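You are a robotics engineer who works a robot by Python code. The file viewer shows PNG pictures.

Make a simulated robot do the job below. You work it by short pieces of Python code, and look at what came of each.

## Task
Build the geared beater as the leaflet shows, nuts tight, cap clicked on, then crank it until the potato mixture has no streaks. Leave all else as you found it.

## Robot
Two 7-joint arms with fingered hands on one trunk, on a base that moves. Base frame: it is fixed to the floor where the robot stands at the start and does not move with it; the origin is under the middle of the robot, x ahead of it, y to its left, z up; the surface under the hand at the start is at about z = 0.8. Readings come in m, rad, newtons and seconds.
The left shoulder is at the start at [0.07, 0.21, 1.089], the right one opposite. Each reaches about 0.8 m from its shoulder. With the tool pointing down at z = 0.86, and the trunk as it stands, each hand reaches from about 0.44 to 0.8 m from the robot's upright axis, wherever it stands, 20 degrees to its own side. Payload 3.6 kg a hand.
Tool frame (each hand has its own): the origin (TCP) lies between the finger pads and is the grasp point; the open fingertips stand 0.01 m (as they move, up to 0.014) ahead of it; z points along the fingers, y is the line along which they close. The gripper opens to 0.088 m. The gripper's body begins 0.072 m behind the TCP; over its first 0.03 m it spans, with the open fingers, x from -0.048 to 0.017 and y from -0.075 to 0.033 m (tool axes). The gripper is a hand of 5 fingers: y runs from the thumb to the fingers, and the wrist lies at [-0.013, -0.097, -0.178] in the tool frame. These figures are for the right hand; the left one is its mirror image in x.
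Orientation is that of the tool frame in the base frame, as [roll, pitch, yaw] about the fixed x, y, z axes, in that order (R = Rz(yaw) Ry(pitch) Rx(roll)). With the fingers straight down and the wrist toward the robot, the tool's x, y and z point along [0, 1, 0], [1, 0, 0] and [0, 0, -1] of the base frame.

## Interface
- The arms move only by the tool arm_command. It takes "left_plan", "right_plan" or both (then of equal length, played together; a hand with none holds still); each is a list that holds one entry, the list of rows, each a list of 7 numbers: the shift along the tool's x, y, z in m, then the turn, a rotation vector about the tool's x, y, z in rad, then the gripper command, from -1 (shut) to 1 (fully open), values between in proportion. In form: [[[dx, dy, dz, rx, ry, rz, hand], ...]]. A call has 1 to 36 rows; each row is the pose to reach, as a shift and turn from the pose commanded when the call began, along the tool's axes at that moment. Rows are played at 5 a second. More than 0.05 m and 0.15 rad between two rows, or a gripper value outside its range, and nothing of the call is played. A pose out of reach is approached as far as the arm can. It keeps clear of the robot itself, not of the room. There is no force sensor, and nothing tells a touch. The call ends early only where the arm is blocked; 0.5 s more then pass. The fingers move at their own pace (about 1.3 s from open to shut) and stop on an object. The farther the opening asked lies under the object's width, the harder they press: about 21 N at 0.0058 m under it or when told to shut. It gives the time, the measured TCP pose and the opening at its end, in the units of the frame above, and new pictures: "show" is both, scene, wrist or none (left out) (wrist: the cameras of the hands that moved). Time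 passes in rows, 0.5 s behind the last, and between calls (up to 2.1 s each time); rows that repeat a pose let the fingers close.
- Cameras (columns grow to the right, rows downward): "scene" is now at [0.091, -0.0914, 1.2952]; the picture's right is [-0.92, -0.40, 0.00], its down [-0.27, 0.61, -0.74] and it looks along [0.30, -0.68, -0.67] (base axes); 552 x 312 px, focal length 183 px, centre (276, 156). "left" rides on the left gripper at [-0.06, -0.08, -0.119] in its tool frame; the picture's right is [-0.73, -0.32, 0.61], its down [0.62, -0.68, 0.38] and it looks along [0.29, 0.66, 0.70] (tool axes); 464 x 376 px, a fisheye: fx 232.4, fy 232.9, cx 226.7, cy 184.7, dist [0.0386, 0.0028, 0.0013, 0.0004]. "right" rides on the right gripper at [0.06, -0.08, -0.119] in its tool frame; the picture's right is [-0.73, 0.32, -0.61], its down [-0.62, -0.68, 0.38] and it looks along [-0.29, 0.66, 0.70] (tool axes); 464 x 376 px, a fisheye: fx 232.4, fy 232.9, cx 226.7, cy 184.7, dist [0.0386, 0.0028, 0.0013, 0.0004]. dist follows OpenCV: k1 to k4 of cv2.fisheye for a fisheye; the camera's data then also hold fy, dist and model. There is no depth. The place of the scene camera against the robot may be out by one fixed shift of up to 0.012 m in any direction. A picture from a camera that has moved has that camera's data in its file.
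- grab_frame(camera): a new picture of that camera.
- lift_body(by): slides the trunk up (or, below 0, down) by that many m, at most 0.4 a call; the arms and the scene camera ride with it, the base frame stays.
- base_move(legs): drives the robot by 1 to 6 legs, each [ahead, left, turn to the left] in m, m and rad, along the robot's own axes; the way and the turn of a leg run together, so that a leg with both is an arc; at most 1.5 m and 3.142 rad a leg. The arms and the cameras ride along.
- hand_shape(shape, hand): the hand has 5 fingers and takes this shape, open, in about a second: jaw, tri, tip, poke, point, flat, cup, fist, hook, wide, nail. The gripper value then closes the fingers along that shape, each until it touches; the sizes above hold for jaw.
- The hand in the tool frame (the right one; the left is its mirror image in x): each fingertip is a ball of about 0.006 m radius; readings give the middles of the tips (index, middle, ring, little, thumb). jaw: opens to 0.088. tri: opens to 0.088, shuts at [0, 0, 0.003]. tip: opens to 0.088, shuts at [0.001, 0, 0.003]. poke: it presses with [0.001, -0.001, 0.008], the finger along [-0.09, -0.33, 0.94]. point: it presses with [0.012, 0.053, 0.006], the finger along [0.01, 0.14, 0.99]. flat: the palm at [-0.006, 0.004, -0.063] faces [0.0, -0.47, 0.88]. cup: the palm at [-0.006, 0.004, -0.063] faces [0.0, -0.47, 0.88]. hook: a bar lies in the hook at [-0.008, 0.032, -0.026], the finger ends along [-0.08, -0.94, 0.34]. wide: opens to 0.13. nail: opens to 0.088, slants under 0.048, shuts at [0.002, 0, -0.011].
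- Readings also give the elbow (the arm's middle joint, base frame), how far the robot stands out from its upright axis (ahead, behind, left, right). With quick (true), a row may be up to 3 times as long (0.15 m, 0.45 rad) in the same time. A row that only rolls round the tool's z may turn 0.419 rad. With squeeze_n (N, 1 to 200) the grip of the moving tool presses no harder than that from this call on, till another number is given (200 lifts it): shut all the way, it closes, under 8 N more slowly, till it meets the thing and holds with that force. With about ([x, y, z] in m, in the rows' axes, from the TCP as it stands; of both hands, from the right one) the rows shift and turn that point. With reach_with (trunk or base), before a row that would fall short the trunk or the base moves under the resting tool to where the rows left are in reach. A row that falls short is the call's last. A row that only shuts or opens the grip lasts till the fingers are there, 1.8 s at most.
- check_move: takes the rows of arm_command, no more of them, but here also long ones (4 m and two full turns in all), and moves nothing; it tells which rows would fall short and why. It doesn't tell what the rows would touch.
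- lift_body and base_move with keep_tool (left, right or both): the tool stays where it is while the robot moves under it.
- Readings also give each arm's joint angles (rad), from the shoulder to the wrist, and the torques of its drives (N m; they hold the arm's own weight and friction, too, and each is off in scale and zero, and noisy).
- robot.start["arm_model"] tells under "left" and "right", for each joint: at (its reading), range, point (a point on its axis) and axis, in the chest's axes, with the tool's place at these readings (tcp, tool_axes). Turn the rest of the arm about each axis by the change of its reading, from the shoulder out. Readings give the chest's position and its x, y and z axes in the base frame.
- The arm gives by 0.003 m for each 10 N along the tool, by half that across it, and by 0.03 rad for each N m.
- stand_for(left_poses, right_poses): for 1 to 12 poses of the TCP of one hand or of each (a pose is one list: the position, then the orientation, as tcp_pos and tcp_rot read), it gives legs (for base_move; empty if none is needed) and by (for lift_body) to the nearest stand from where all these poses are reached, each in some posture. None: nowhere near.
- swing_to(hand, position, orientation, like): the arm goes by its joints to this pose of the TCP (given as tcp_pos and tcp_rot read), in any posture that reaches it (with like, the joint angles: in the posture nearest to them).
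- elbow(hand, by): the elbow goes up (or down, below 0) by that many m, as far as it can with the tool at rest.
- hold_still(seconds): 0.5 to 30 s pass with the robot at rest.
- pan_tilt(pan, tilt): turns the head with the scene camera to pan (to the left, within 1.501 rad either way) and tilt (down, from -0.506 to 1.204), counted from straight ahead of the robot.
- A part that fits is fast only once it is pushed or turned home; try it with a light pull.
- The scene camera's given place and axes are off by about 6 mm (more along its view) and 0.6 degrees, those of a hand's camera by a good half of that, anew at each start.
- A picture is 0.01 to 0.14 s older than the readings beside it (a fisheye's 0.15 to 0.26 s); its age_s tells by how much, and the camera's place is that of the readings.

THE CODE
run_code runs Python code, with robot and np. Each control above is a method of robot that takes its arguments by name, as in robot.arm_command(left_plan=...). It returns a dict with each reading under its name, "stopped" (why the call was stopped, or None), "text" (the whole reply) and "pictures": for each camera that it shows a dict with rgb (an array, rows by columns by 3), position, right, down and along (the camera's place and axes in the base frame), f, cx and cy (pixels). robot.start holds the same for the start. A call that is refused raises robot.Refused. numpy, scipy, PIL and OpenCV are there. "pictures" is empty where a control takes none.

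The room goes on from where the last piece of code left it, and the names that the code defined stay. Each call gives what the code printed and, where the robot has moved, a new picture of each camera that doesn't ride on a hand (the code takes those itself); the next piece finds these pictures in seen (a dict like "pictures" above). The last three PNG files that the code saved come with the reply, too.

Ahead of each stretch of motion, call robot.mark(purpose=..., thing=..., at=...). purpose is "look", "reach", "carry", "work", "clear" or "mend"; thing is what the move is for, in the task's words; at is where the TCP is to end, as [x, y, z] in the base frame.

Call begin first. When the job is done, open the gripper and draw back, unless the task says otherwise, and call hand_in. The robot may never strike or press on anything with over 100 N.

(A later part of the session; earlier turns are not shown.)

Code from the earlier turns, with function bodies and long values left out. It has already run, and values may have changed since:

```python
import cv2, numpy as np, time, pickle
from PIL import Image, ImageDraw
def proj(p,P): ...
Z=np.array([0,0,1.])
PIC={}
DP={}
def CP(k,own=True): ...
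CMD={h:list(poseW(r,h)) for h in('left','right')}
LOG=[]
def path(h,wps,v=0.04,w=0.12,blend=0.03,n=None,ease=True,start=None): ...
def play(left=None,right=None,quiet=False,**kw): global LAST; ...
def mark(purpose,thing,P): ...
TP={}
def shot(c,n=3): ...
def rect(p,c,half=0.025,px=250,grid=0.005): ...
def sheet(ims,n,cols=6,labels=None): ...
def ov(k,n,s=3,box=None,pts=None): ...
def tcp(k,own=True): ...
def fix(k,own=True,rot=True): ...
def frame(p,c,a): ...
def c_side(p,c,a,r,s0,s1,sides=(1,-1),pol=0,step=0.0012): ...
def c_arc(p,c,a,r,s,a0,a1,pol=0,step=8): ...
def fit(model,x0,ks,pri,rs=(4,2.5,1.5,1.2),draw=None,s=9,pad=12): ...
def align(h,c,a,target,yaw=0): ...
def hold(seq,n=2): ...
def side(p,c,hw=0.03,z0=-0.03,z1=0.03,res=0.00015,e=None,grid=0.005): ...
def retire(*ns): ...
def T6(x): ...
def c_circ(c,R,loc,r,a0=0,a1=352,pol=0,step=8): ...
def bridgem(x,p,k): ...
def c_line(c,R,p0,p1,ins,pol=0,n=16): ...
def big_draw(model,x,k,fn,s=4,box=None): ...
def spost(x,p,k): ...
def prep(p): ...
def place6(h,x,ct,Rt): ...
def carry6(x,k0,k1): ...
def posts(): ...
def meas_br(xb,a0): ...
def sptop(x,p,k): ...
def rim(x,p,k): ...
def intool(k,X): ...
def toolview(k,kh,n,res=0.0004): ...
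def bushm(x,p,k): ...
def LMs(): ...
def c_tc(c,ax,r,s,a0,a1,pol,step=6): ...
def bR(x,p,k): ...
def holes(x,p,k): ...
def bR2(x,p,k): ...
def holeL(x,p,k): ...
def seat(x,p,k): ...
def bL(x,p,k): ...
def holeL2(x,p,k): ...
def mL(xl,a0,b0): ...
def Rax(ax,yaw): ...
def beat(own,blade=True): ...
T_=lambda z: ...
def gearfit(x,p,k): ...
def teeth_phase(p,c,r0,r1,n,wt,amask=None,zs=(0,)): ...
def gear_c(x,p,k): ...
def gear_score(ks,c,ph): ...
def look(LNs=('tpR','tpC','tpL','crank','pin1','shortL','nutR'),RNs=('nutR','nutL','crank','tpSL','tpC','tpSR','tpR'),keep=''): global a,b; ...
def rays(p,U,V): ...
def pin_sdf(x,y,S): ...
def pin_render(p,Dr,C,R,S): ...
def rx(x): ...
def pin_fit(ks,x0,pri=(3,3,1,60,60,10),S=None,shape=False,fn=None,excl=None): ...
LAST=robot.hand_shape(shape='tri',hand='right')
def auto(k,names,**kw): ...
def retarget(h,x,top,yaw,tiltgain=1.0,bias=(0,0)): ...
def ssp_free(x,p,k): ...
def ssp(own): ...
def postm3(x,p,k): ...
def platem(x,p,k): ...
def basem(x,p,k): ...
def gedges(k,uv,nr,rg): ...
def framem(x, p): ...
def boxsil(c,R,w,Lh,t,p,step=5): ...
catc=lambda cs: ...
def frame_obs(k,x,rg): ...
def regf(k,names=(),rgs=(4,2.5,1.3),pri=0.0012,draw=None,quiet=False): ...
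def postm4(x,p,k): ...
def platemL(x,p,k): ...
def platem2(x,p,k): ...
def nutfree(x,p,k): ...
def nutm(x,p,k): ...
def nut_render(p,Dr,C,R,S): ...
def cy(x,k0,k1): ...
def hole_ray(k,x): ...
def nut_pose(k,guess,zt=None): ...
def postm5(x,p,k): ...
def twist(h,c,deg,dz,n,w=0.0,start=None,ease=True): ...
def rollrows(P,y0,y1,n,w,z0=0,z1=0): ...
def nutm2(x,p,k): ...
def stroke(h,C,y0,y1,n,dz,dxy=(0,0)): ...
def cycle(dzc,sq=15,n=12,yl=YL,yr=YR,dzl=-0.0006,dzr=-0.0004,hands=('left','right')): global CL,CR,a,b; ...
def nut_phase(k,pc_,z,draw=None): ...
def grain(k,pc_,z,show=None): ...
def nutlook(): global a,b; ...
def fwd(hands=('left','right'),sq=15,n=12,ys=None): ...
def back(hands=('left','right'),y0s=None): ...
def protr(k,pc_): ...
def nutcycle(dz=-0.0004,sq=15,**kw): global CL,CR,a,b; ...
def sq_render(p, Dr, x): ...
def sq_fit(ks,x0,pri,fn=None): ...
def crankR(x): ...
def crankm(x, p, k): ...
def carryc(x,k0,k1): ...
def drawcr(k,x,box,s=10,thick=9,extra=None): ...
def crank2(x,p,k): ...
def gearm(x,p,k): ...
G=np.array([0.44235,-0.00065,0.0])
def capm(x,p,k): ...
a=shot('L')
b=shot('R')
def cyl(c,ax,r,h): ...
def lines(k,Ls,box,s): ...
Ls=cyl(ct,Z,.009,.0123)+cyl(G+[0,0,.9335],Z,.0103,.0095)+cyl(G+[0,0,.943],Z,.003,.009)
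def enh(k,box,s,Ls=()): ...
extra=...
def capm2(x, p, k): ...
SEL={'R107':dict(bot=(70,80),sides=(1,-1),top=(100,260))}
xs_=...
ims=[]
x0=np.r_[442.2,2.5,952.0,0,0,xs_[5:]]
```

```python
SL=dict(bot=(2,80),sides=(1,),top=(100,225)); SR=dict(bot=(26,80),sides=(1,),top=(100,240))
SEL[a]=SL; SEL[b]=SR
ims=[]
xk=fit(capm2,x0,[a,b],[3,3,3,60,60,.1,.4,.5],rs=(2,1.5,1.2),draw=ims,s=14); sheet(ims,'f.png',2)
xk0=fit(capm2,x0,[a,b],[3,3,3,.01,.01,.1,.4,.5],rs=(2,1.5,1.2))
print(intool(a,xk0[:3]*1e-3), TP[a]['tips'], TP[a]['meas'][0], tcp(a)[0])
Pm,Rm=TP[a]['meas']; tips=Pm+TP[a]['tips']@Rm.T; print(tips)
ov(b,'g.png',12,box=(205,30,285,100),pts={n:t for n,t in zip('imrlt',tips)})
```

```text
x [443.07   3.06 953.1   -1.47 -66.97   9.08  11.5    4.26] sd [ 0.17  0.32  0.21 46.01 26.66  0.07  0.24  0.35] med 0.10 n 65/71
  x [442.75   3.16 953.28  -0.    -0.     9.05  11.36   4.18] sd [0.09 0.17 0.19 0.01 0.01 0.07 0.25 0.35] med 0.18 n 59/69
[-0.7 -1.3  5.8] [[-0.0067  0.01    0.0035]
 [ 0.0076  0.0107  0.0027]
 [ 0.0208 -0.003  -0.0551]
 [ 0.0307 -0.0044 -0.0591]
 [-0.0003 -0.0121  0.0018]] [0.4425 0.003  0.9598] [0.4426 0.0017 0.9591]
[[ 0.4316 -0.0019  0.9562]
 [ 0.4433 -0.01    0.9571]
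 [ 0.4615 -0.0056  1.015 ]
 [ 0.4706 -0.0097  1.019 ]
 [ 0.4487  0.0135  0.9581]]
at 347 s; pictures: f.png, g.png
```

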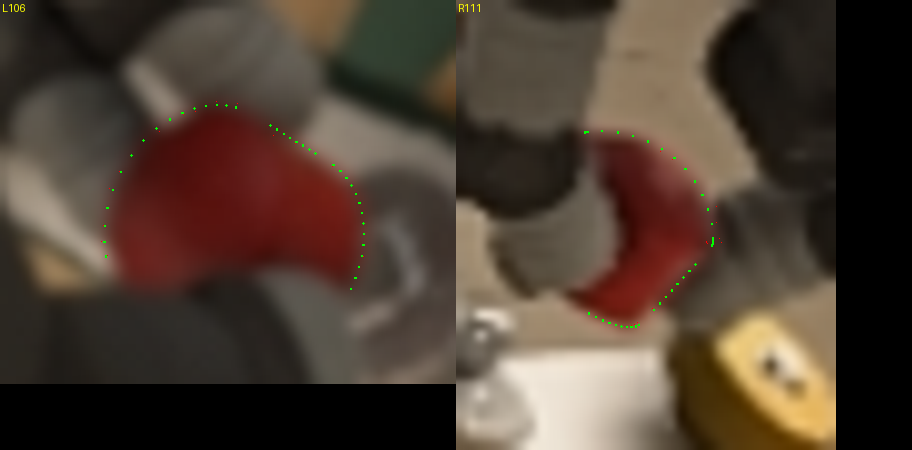

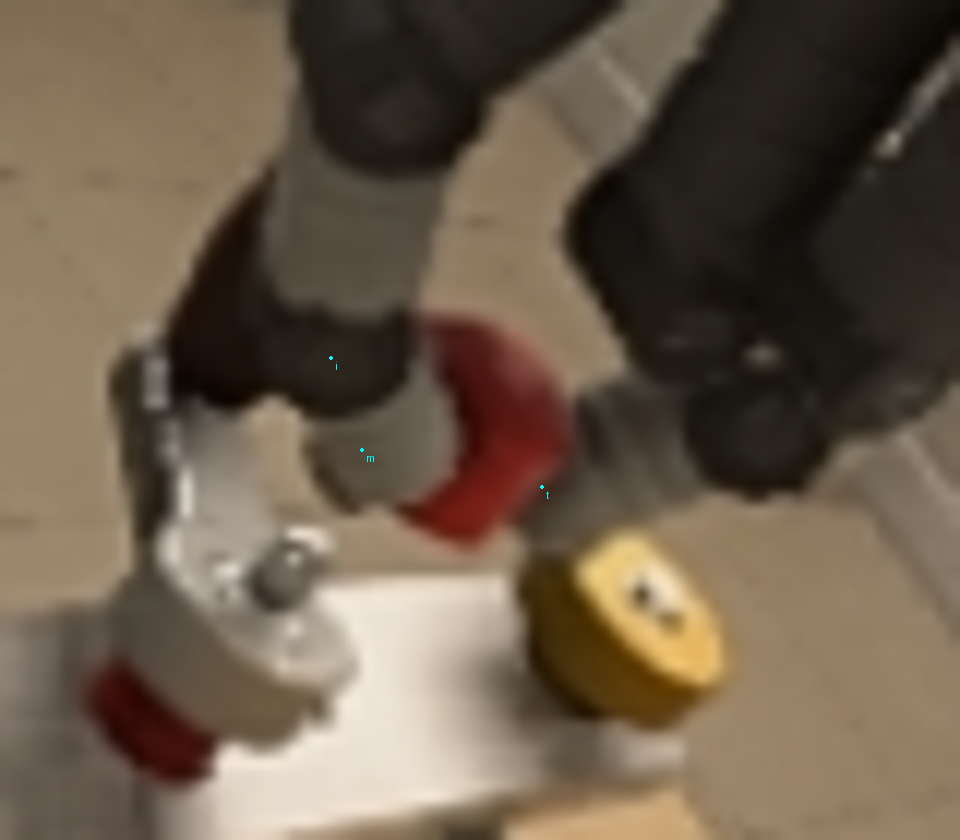

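```python
fix(a)
c0=np.array([0.4429,0.0031,0.9532]); ax=np.array([-0.035,0,1])
P1,R1=align('left',c0,ax,G+[0,0.0006,0.9465])
seq=path('left',[(P1+[0,0,0.003],R1,0.0),(P1,R1,0.0)],n=3,ease=False)
mark('carry','red cap',P1)
play(left=hold(seq,2))
a1=a; a=shot('L'); b=shot('R'); regf(a,[],pri=0.0008); DP[b]=DP['R111'].copy(); regf(b,[],pri=0.0008)
Pa,Ra=tcp(a1); Pb,Rb=tcp(a); cg=Pb+Rb@Ra.T@(c0-Pa); print(cg)
SEL[a]=SL; SEL[b]=SR; x0=np.r_[cg*1e3,0,0,9.08,11.45,4.25]
ims=[]
xk=fit(capm2,x0,[a,b],[3,3,3,60,60,.1,.2,.3],rs=(2,1.5,1.2),draw=ims,s=14); sheet(ims,'f.png',2)
xk0=fit(capm2,x0,[a,b],[3,3,3,.01,.01,.1,.2,.3],rs=(2,1.5,1.2))
side(CP(b),G+[0,0,0.95],hw=0.025,z0=-0.032,z1=0.022,res=0.00007).save('g.png')
```

```text
fix L106 [-0.1  1.4 -2.2] [ 4.8 -4.4 -1.9]
l: at [441.3   0.1 952.2] yaw -122.0 meas-cmd [-1.   1.6 -0.2] rot [-0.  1.  3.] w 11.1 q [1.499, 0.408, -1.819, 1.52, 2.18, -1.031, -1.278]
regf L107 75 0 [-0.  -0.2 -0.5 -0.4 -0.1 -1.3] sd [0.3 0.4 0.4 1.5 1.3 1.4] med 0.10
regf R112 74 0 [ 1.1 -0.4  2.4 -1.7  3.4 -0.8] sd [0.8 0.7 0.8 2.6 3.  1.4] med 0.16
[ 0.4418 -0.0004  0.9462]
  x [442.    -0.35 946.06  20.7  -30.17   9.09  11.45   4.21] sd [ 0.16  0.3   0.19 46.75 25.25  0.06  0.17  0.25] med 0.14 n 65/70
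  x [441.88  -0.41 946.06   0.    -0.     9.07  11.47   4.21] sd [0.08 0.16 0.18 0.01 0.01 0.07 0.17 0.25] med 0.16 n 63/66
at 348 s; pictures: scene, f.png, g.png
```

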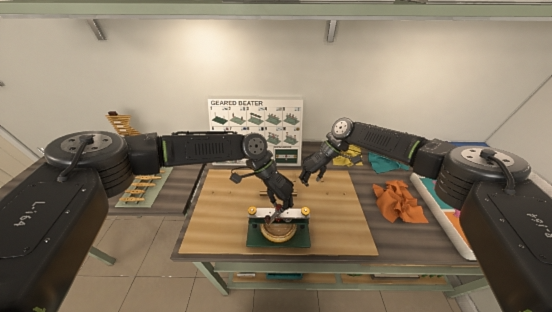

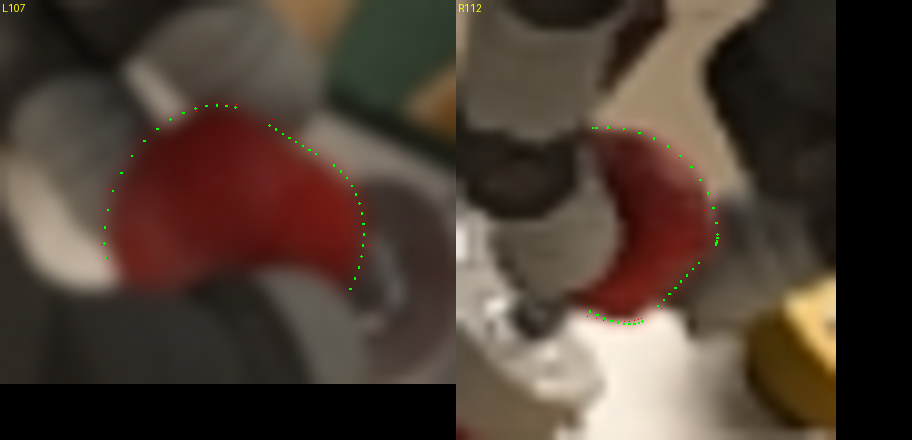

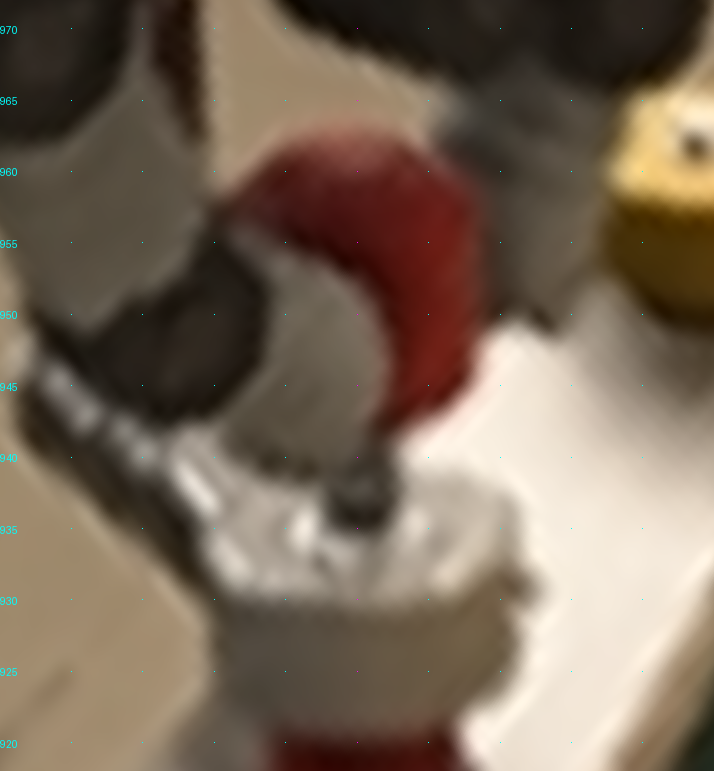

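```python
fix(a)
P,R=CMD['left']
d=np.array([0.0005,-0.0001,0])
seq=[(P+d+[0,0,-z],R,0.0) for z in(0.0015,0.0035,0.0055,0.0080,0.0103)]
mark('carry','red cap',seq[-1][0])
play(left=hold(seq,1))
a1=a; c0=xk0[:3]*1e-3
def capshot(c0,a1,guess=None):
    a=shot('L'); b=shot('R'); regf(a,[],pri=0.0008); DP[b]=DP['R111'].copy(); regf(b,[],pri=0.0008)
    Pa,Ra=tcp(a1); Pb,Rb=tcp(a); cg=Pb+Rb@Ra.T@(c0-Pa) if guess is None else guess; print(cg)
    SEL[a]=SL; SEL[b]=SR; x0=np.r_[cg*1e3,0,0,9.08,11.45,4.25]
    ims=[]
    xk=fit(capm2,x0,[a,b],[3,3,3,60,60,.1,.2,.3],rs=(3,2,1.5,1.2),draw=ims,s=14); sheet(ims,'f.png',2)
    xk0=fit(capm2,np.r_[xk[:3],0,0,x0[5:]],[a,b],[3,3,3,.01,.01,.1,.2,.3],rs=(2,1.5,1.2))
    side(CP(b),G+[0,0,0.95],hw=0.025,z0=-0.032,z1=0.022,res=0.00007).save('g.png')
    return a,b,xk,xk0
a,b,xk,xk0=capshot(c0,a1)
```

```text
fix L107 [-0.5 -0.4 -0.3] [1.6 1.3 2.1]
l: at [443.5  -3.  946.4] yaw -122.1 meas-cmd [ 1.3 -1.   4.6] rot [-4. -6. -1.] w 11.2 q [1.482, 0.4, -1.817, 1.504, 2.169, -1.026, -1.286]
regf L108 74 0 [ 0.2 -0.2  0.1 -1.  -0.6 -1.8] sd [0.4 0.4 0.4 1.7 1.4 1.6] med 0.11
regf R113 70 0 [ 2.4 -0.2  1.9 -0.9  0.9 -2. ] sd [0.6 0.7 0.7 1.8 1.8 1.8] med 0.14
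[ 0.442  -0.0022  0.9401]
  x [442.29  -2.72 941.87  27.39 -38.22   9.03  11.44   4.27] sd [ 0.17  0.3   0.18 47.39 26.33  0.06  0.17  0.25] med 0.13 n 67/71
  x [442.1   -2.88 941.83   0.    -0.     9.02  11.46   4.29] sd [0.08 0.16 0.18 0.01 0.01 0.06 0.17 0.25] med 0.13 n 61/68
at 349 s; pictures: scene, f.png, g.png
```

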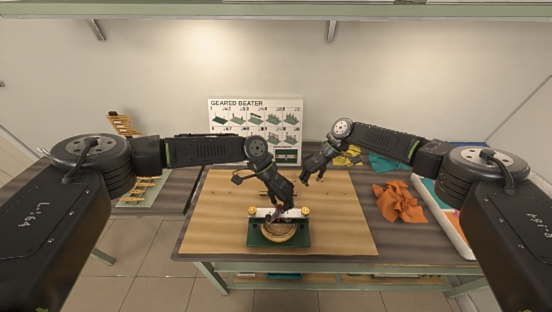

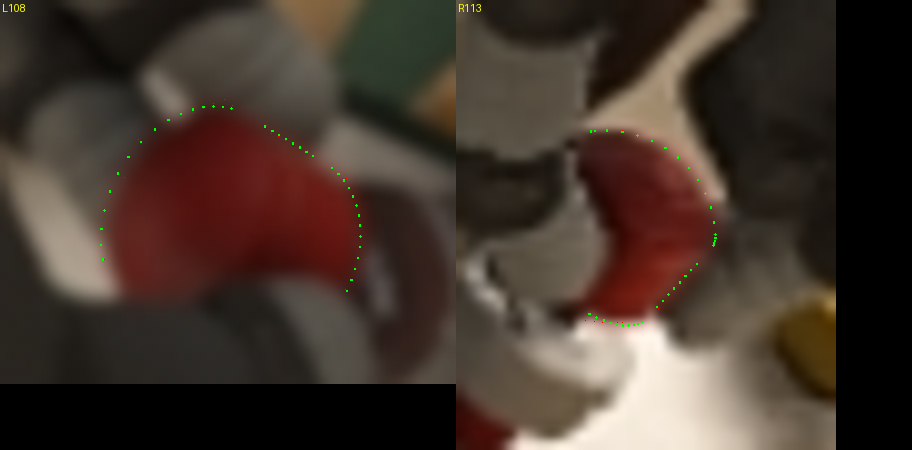

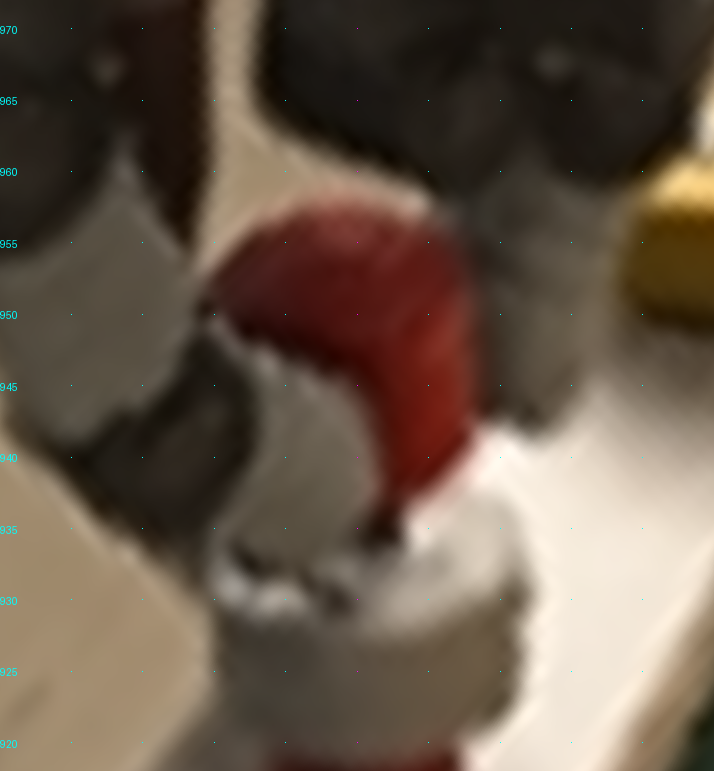

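```python
def pair(k0,k1,box,s):
    A=[np.array(Image.fromarray(PIC[k]['rgb']).crop(box).resize(((box[2]-box[0])*s,(box[3]-box[1])*s),Image.BICUBIC)) for k in(k0,k1)]
    g=[x.mean(2) for x in A]; return [Image.fromarray(A[0]),Image.fromarray(A[1]),Image.fromarray(np.stack([g[0],g[1],g[1]],-1).astype(np.uint8))]
sheet(pair('R112','R113',(140,25,290,135),6),'f.png',2)
Ls=cyl(G+[0,0,.9335],Z,.0103,.0095)+cyl(G+[0,0,.943],Z,.003,.009)
sheet([enh('L107',(205,170,325,280),7,Ls+extra),enh('L108',(205,170,325,280),7,Ls+extra)],'g.png',2)
print(TP['L107']['tips'],TP['L108']['tips']); print([ (k,LOG[-2]['r'][k],LOG[-1]['r'][k]) for k in LAST if 'torq' in k and 'left' in k])
```

```text
[[-0.0067  0.01    0.0035]
 [ 0.0076  0.0107  0.0027]
 [ 0.0208 -0.003  -0.0551]
 [ 0.0307 -0.0044 -0.0591]
 [-0.0003 -0.0121  0.0018]] [[-0.0067  0.01    0.0035]
 [ 0.0076  0.0107  0.0027]
 [ 0.0208 -0.003  -0.0551]
 [ 0.0307 -0.0044 -0.0591]
 [ 0.0006 -0.012   0.0028]]
[('left_joint torques', [14.02, 0.41, 5.68, 0.5, 0.34, 0.17, 0.07], [9.37, -0.04, 1.65, 0.28, -0.46, -0.23, -0.08])]
at 349 s; pictures: f.png, g.png
```

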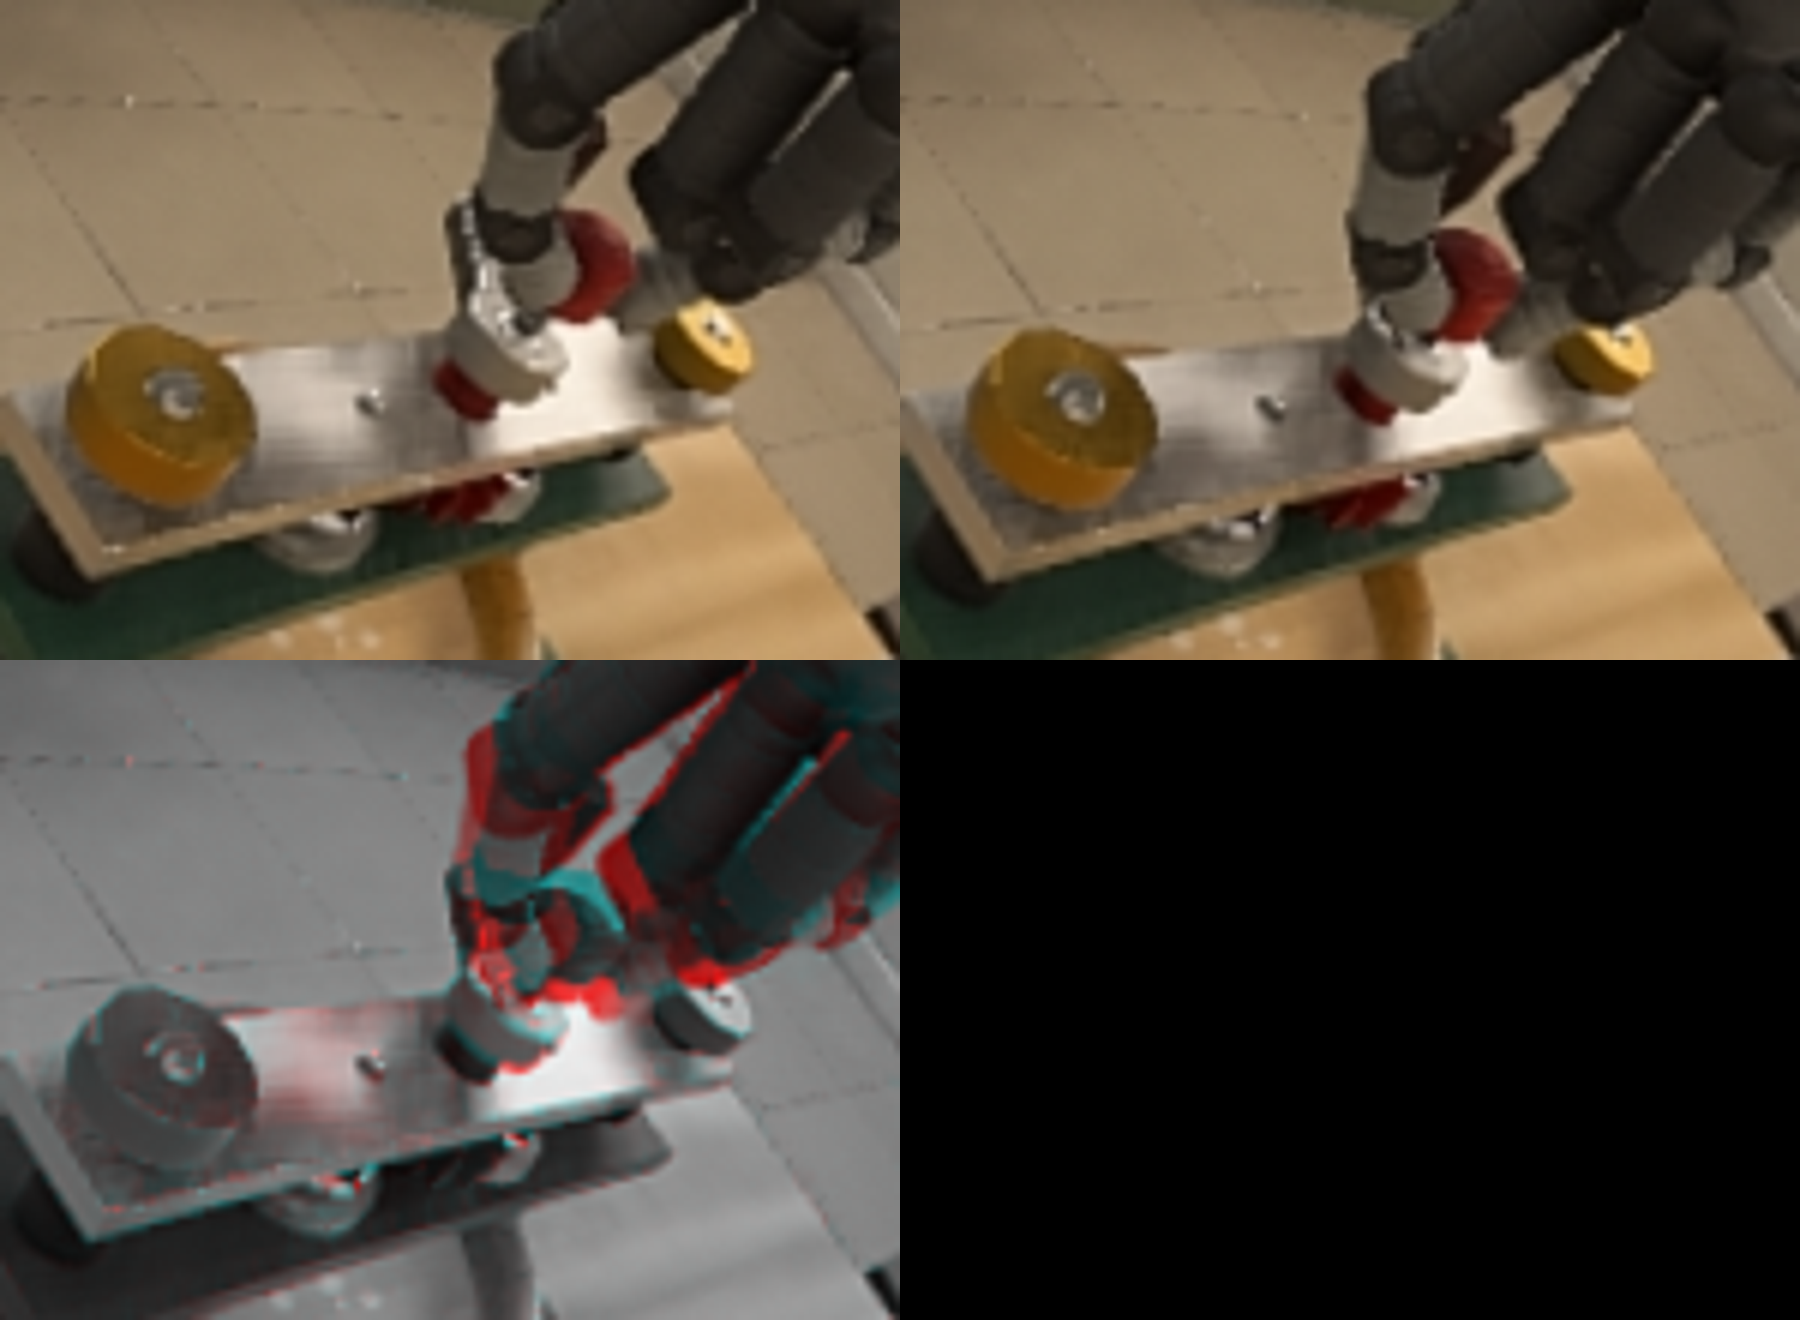

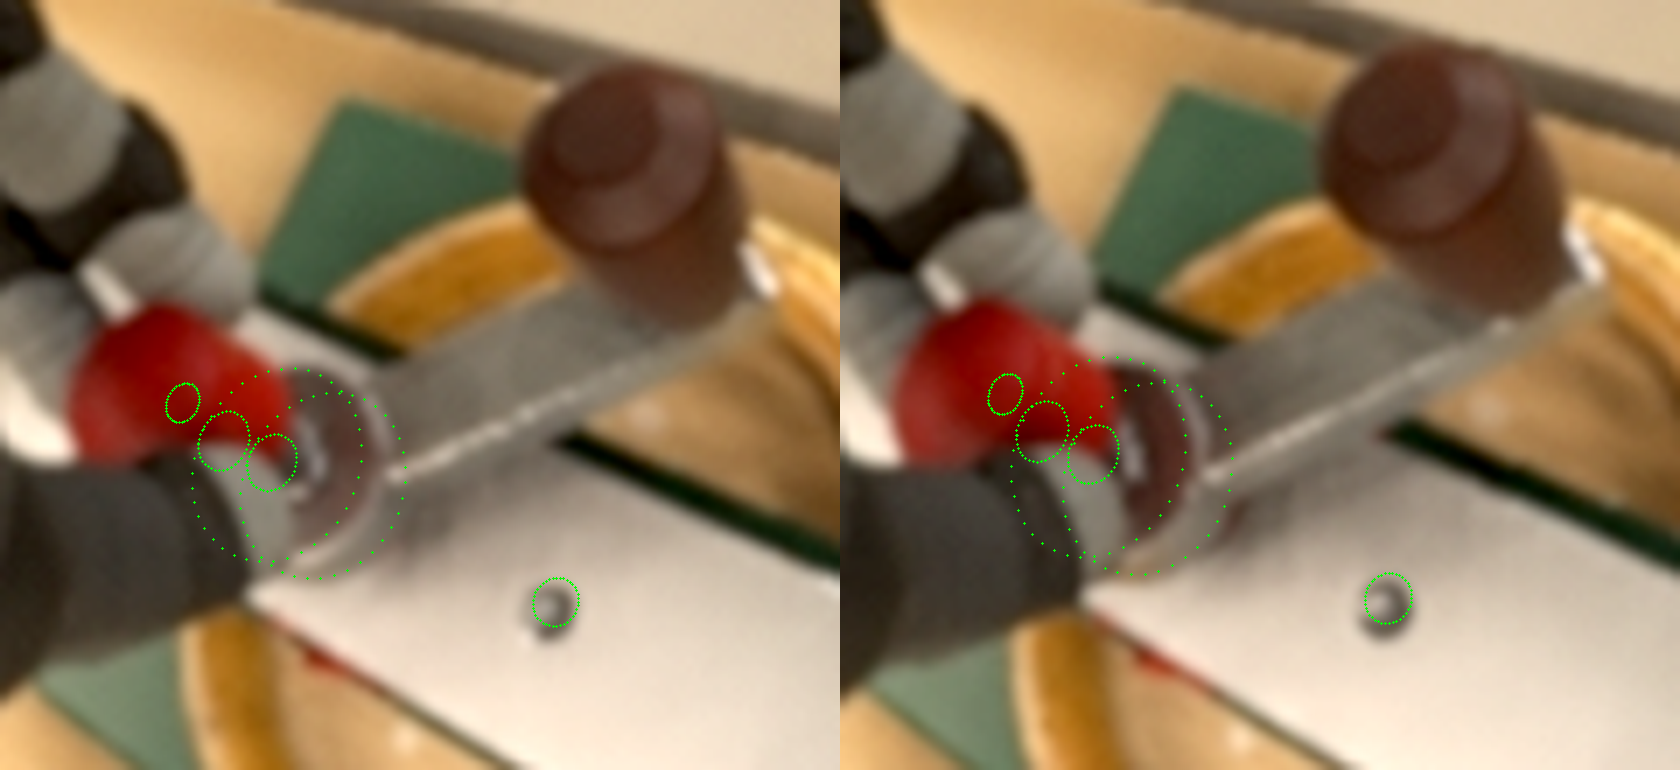

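```python
P,R=CMD['left']
d=np.array([-0.0002,0.0023,0.0003])
seq=[(P+d*t,R,0.0) for t in(0.35,0.7,1.0)]
mark('work','red cap',seq[-1][0])
play(left=hold(seq,1),squeeze_n=15)
a1=a; c0=xk0[:3]*1e-3
a,b,xk,xk0=capshot(c0,a1)
print(intool(a,xk0[:3]*1e-3),tcp(a)[0],TP[a]['tips'][[0,1,4]],LAST['left_joint torques'])
```

```text
l: at [442.1  -1.5 945.7] yaw -121.9 meas-cmd [ 0.  -1.8  3.6] rot [-2. -5.  2.] w 10.7 q [1.482, 0.407, -1.817, 1.511, 2.169, -1.028, -1.285]
regf L109 75 0 [ 0.7 -0.4 -1.2 -0.4 -1.  -3.1] sd [0.4 0.4 0.4 1.5 1.6 1.6] med 0.11
regf R114 75 0 [ 2.1  0.1  1.9 -0.6  1.  -3.1] sd [0.6 0.7 0.6 1.6 1.8 2. ] med 0.12
[ 0.4422 -0.0022  0.9407]
  x [441.56  -2.3  941.99  32.84 -48.83   8.99  11.41   4.26] sd [ 0.17  0.32  0.2  49.36 24.92  0.07  0.17  0.26] med 0.17 n 58/65
  x [441.31  -2.5  942.03   0.    -0.     8.99  11.4    4.29] sd [0.09 0.18 0.2  0.01 0.01 0.07 0.17 0.26] med 0.25 n 57/64
[-0.6 -0.   2.9] [ 0.4419 -0.0029  0.9449] [[-0.0079  0.0098  0.003 ]
 [ 0.0076  0.0107  0.0027]
 [-0.0002 -0.0113  0.0022]] [11.37, 1.6, 2.57, 0.54, -0.3, -0.38, -0.03]
at 350 s; pictures: scene, f.png, g.png
```

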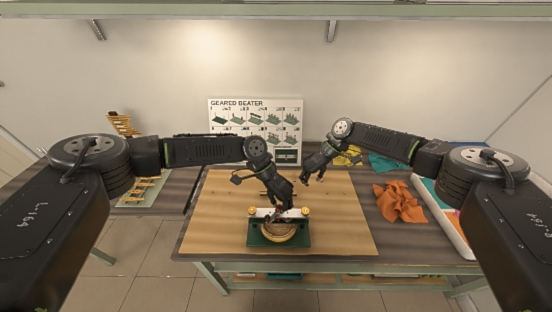

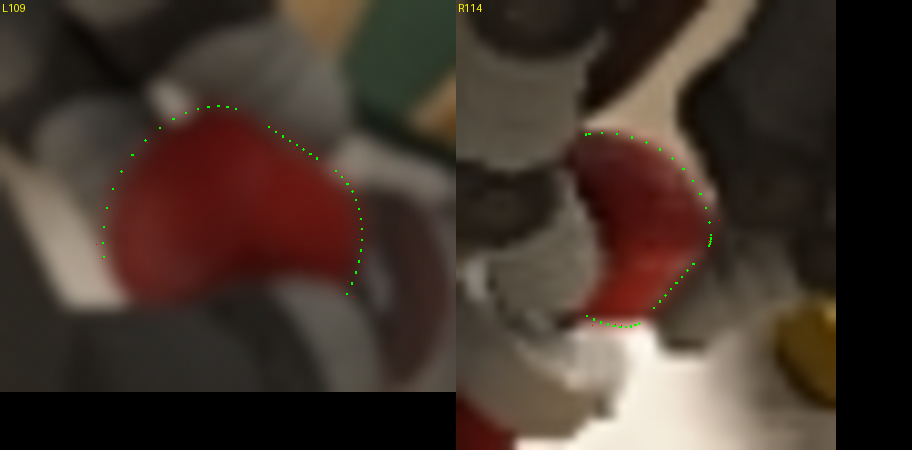

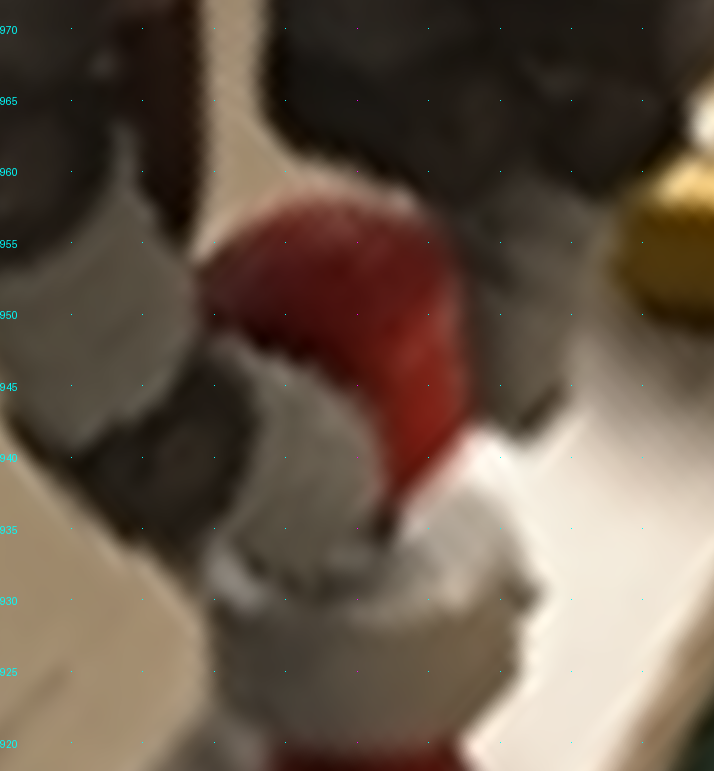

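```python
P,R=CMD['left']
seq=[(P+[0.0004*t,-0.0003*t,0.0058*t],R,0.0) for t in(0.4,0.8,1.0)]
mark('mend','red cap',seq[-1][0])
play(left=hold(seq,1),squeeze_n=8)
a1=a; c0=xk0[:3]*1e-3
a,b,xk,xk0=capshot(c0,a1)
print(intool(a,xk0[:3]*1e-3),tcp(a)[0],TP[a]['tips'][[0,1,4]],LAST['left_joint torques'])
```

```text
l: at [441.4  -1.  948. ] yaw -122.0 meas-cmd [-1.  -1.   0.1] rot [-1. -2.  1.] w 9.2 q [1.487, 0.41, -1.812, 1.515, 2.169, -1.033, -1.279]
regf L110 72 0 [ 0.5 -0.1 -0.7 -0.7 -0.3 -0.6] sd [0.3 0.4 0.4 1.6 1.4 1.3] med 0.11
regf R115 68 0 [ 2.7 -0.2  1.6 -0.8  1.6 -1.6] sd [0.7 0.7 0.7 1.7 2.4 1.8] med 0.17
[ 0.4415 -0.0005  0.944 ]
  x [442.17   1.07 942.76   9.29 -40.59   9.05  11.44   4.25] sd [ 0.2   0.3   0.18 46.63 30.8   0.07  0.17  0.25] med 0.12 n 63/67
  x [441.95   1.08 942.76  -0.    -0.     9.02  11.44   4.24] sd [0.09 0.15 0.17 0.01 0.01 0.06 0.17 0.25] med 0.14 n 61/66
[-1.1 -1.7  4.2] [ 0.4421 -0.0009  0.9469] [[-0.0077  0.0093  0.0033]
 [ 0.0083  0.0086  0.0028]
 [-0.0001 -0.0124  0.0028]] [14.41, 1.04, 5.52, 0.56, 0.39, 0.11, 0.07]
at 351 s; pictures: scene, f.png, g.png
```

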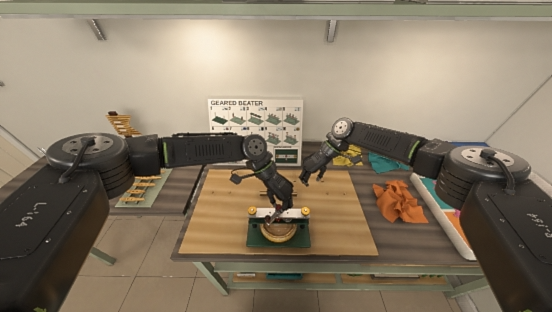

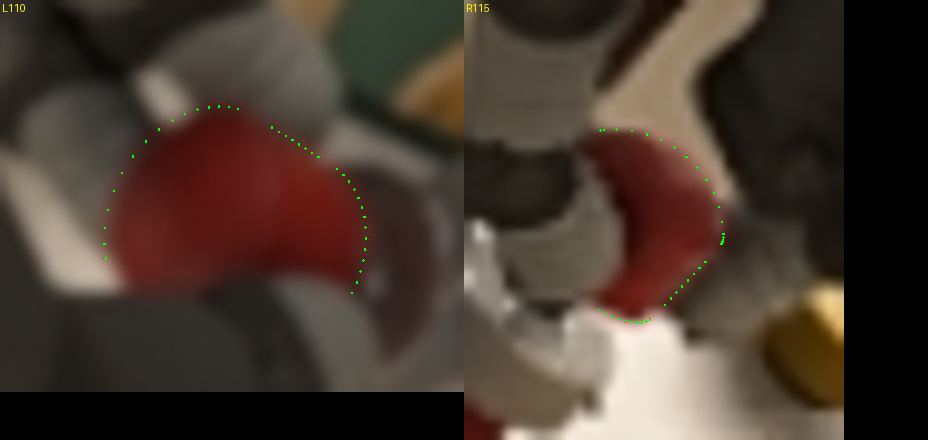

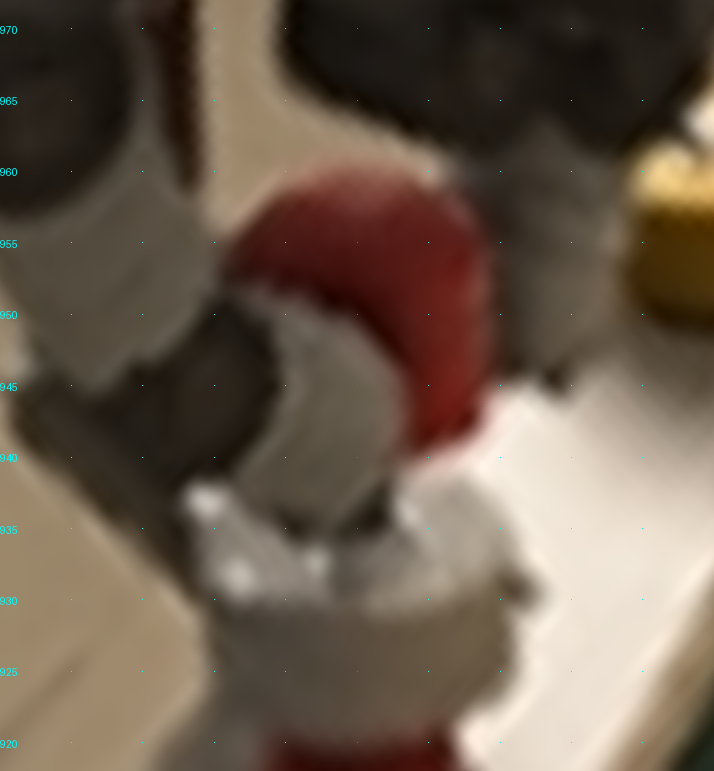

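```python
st=G+[0,0,0.938]; L=[]
for k in PIC:
    if k[0]=='R' and int(k[1:])>=55:
        p=CP(k); d=np.linalg.norm(p['position']-st); u,v=proj(p,st)
        if 10<u<454 and 10<v<366: L.append((d,k,np.degrees(np.arcsin((p['position'][2]-st[2])/d))))
print([(round(d,3),k,round(e)) for d,k,e in sorted(L,key=lambda t:t[2])])
ims=[]
for d,k,e in sorted(L,key=lambda t:t[2])[:24]:
    I=side(CP(k),st,hw=0.012,z0=-0.018,z1=0.012,res=0.0001); ImageDraw.Draw(I).text((100,2),k,fill=(255,255,0)); ims.append(I)
sheet(ims,'f.png',8)
```

```text
[(np.float64(0.264), 'R115', 27), (np.float64(0.264), 'R111', 27), (np.float64(0.264), 'R114', 27), (np.float64(0.263), 'R112', 27), (np.float64(0.264), 'R113', 27), (np.float64(0.263), 'R110', 27), (np.float64(0.221), 'R81', 32), (np.float64(0.221), 'R83', 32), (np.float64(0.211), 'R98', 32), (np.float64(0.167), 'R64', 32), (np.float64(0.211), 'R96', 33), (np.float64(0.223), 'R80', 33), (np.float64(0.212), 'R92', 33), (np.float64(0.213), 'R94', 33), (np.float64(0.21), 'R88', 33), (np.float64(0.212), 'R90', 33), (np.float64(0.21), 'R87', 33), (np.float64(0.202), 'R100', 33), (np.float64(0.226), 'R79', 34), (np.float64(0.228), 'R78', 35), (np.float64(0.232), 'R77', 36), (np.float64(0.18), 'R73', 37), (np.float64(0.187), 'R63', 40), (np.float64(0.145), 'R57', 43), (np.float64(0.195), 'R62', 44), (np.float64(0.2), 'R61', 45), (np.float64(0.145), 'R71', 45), (np.float64(0.182), 'R101', 45), (np.float64(0.148), 'R56', 45), (np.float64(0.181), 'R102', 46), (np.float64(0.15), 'R72', 47), (np.float64(0.157), 'R55', 48), (np.float64(0.154), 'R70', 49), (np.float64(0.163), 'R69', 51), (np.float64(0.147), 'R85', 52), (np.float64(0.155), 'R109', 52), (np.float64(0.148), 'R84', 52), (np.float64(0.141), 'R97', 54), (np.float64(0.139), 'R99', 54), (np.float64(0.141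), 'R93', 54), (np.float64(0.166), 'R108', 55), (np.float64(0.139), 'R95', 55), (np.float64(0.141), 'R91', 55), (np.float64(0.173), 'R68', 55), (np.float64(0.143), 'R82', 55), (np.float64(0.14), 'R86', 56), (np.float64(0.14), 'R89', 56), (np.float64(0.17), 'R58', 57), (np.float64(0.18), 'R107', 57)]
at 351 s; pictures: f.png
```

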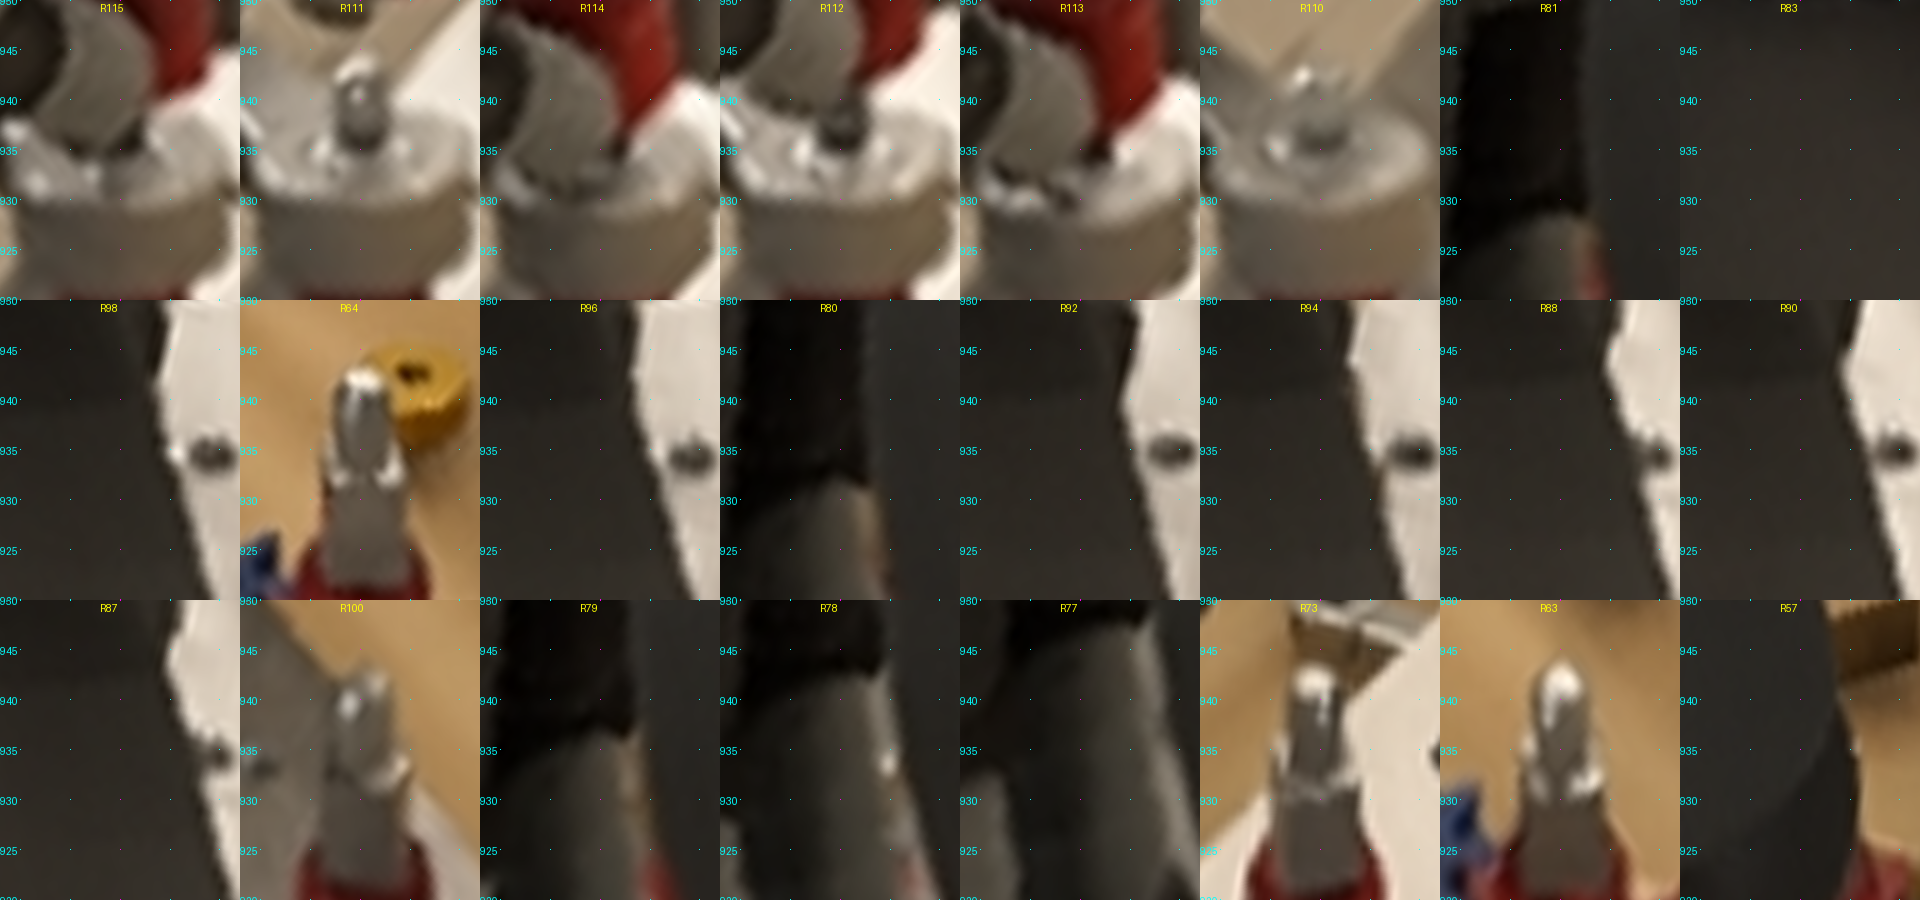

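```python
def renh(im,g=0.8):
    A=np.array(im).astype(float); return A
ims=[]
for k in ['L106','L107','L108','L109','L110']:
    p=dict(CP(k)); p['rgb']=np.clip(p['rgb'].astype(float)*1.6,0,255).astype(np.uint8)
    I=rect(p,G+[0,0.003,0.934],half=0.015,px=380,grid=0.002); ImageDraw.Draw(I).text((2,2),k,fill=(255,255,0)); ims.append(I)
for k in ['L106','L107','L108','L109','L110']:
    I=rect(CP(k),np.array([0.4425,0.027,0.918]),half=0.015,px=380,grid=0.002); ims.append(I)
sheet(ims,'f.png',5)
ims=[]
for k in ['R111','R112','R113','R114','R115']:
    I=side(CP(k),G+[0,0,0.94],hw=0.015,z0=-0.028,z1=0.025,res=0.00008,grid=0.002); ims.append(I)
sheet(ims,'g.png',5)
```

```text
at 351 s; pictures: f.png, g.png
```

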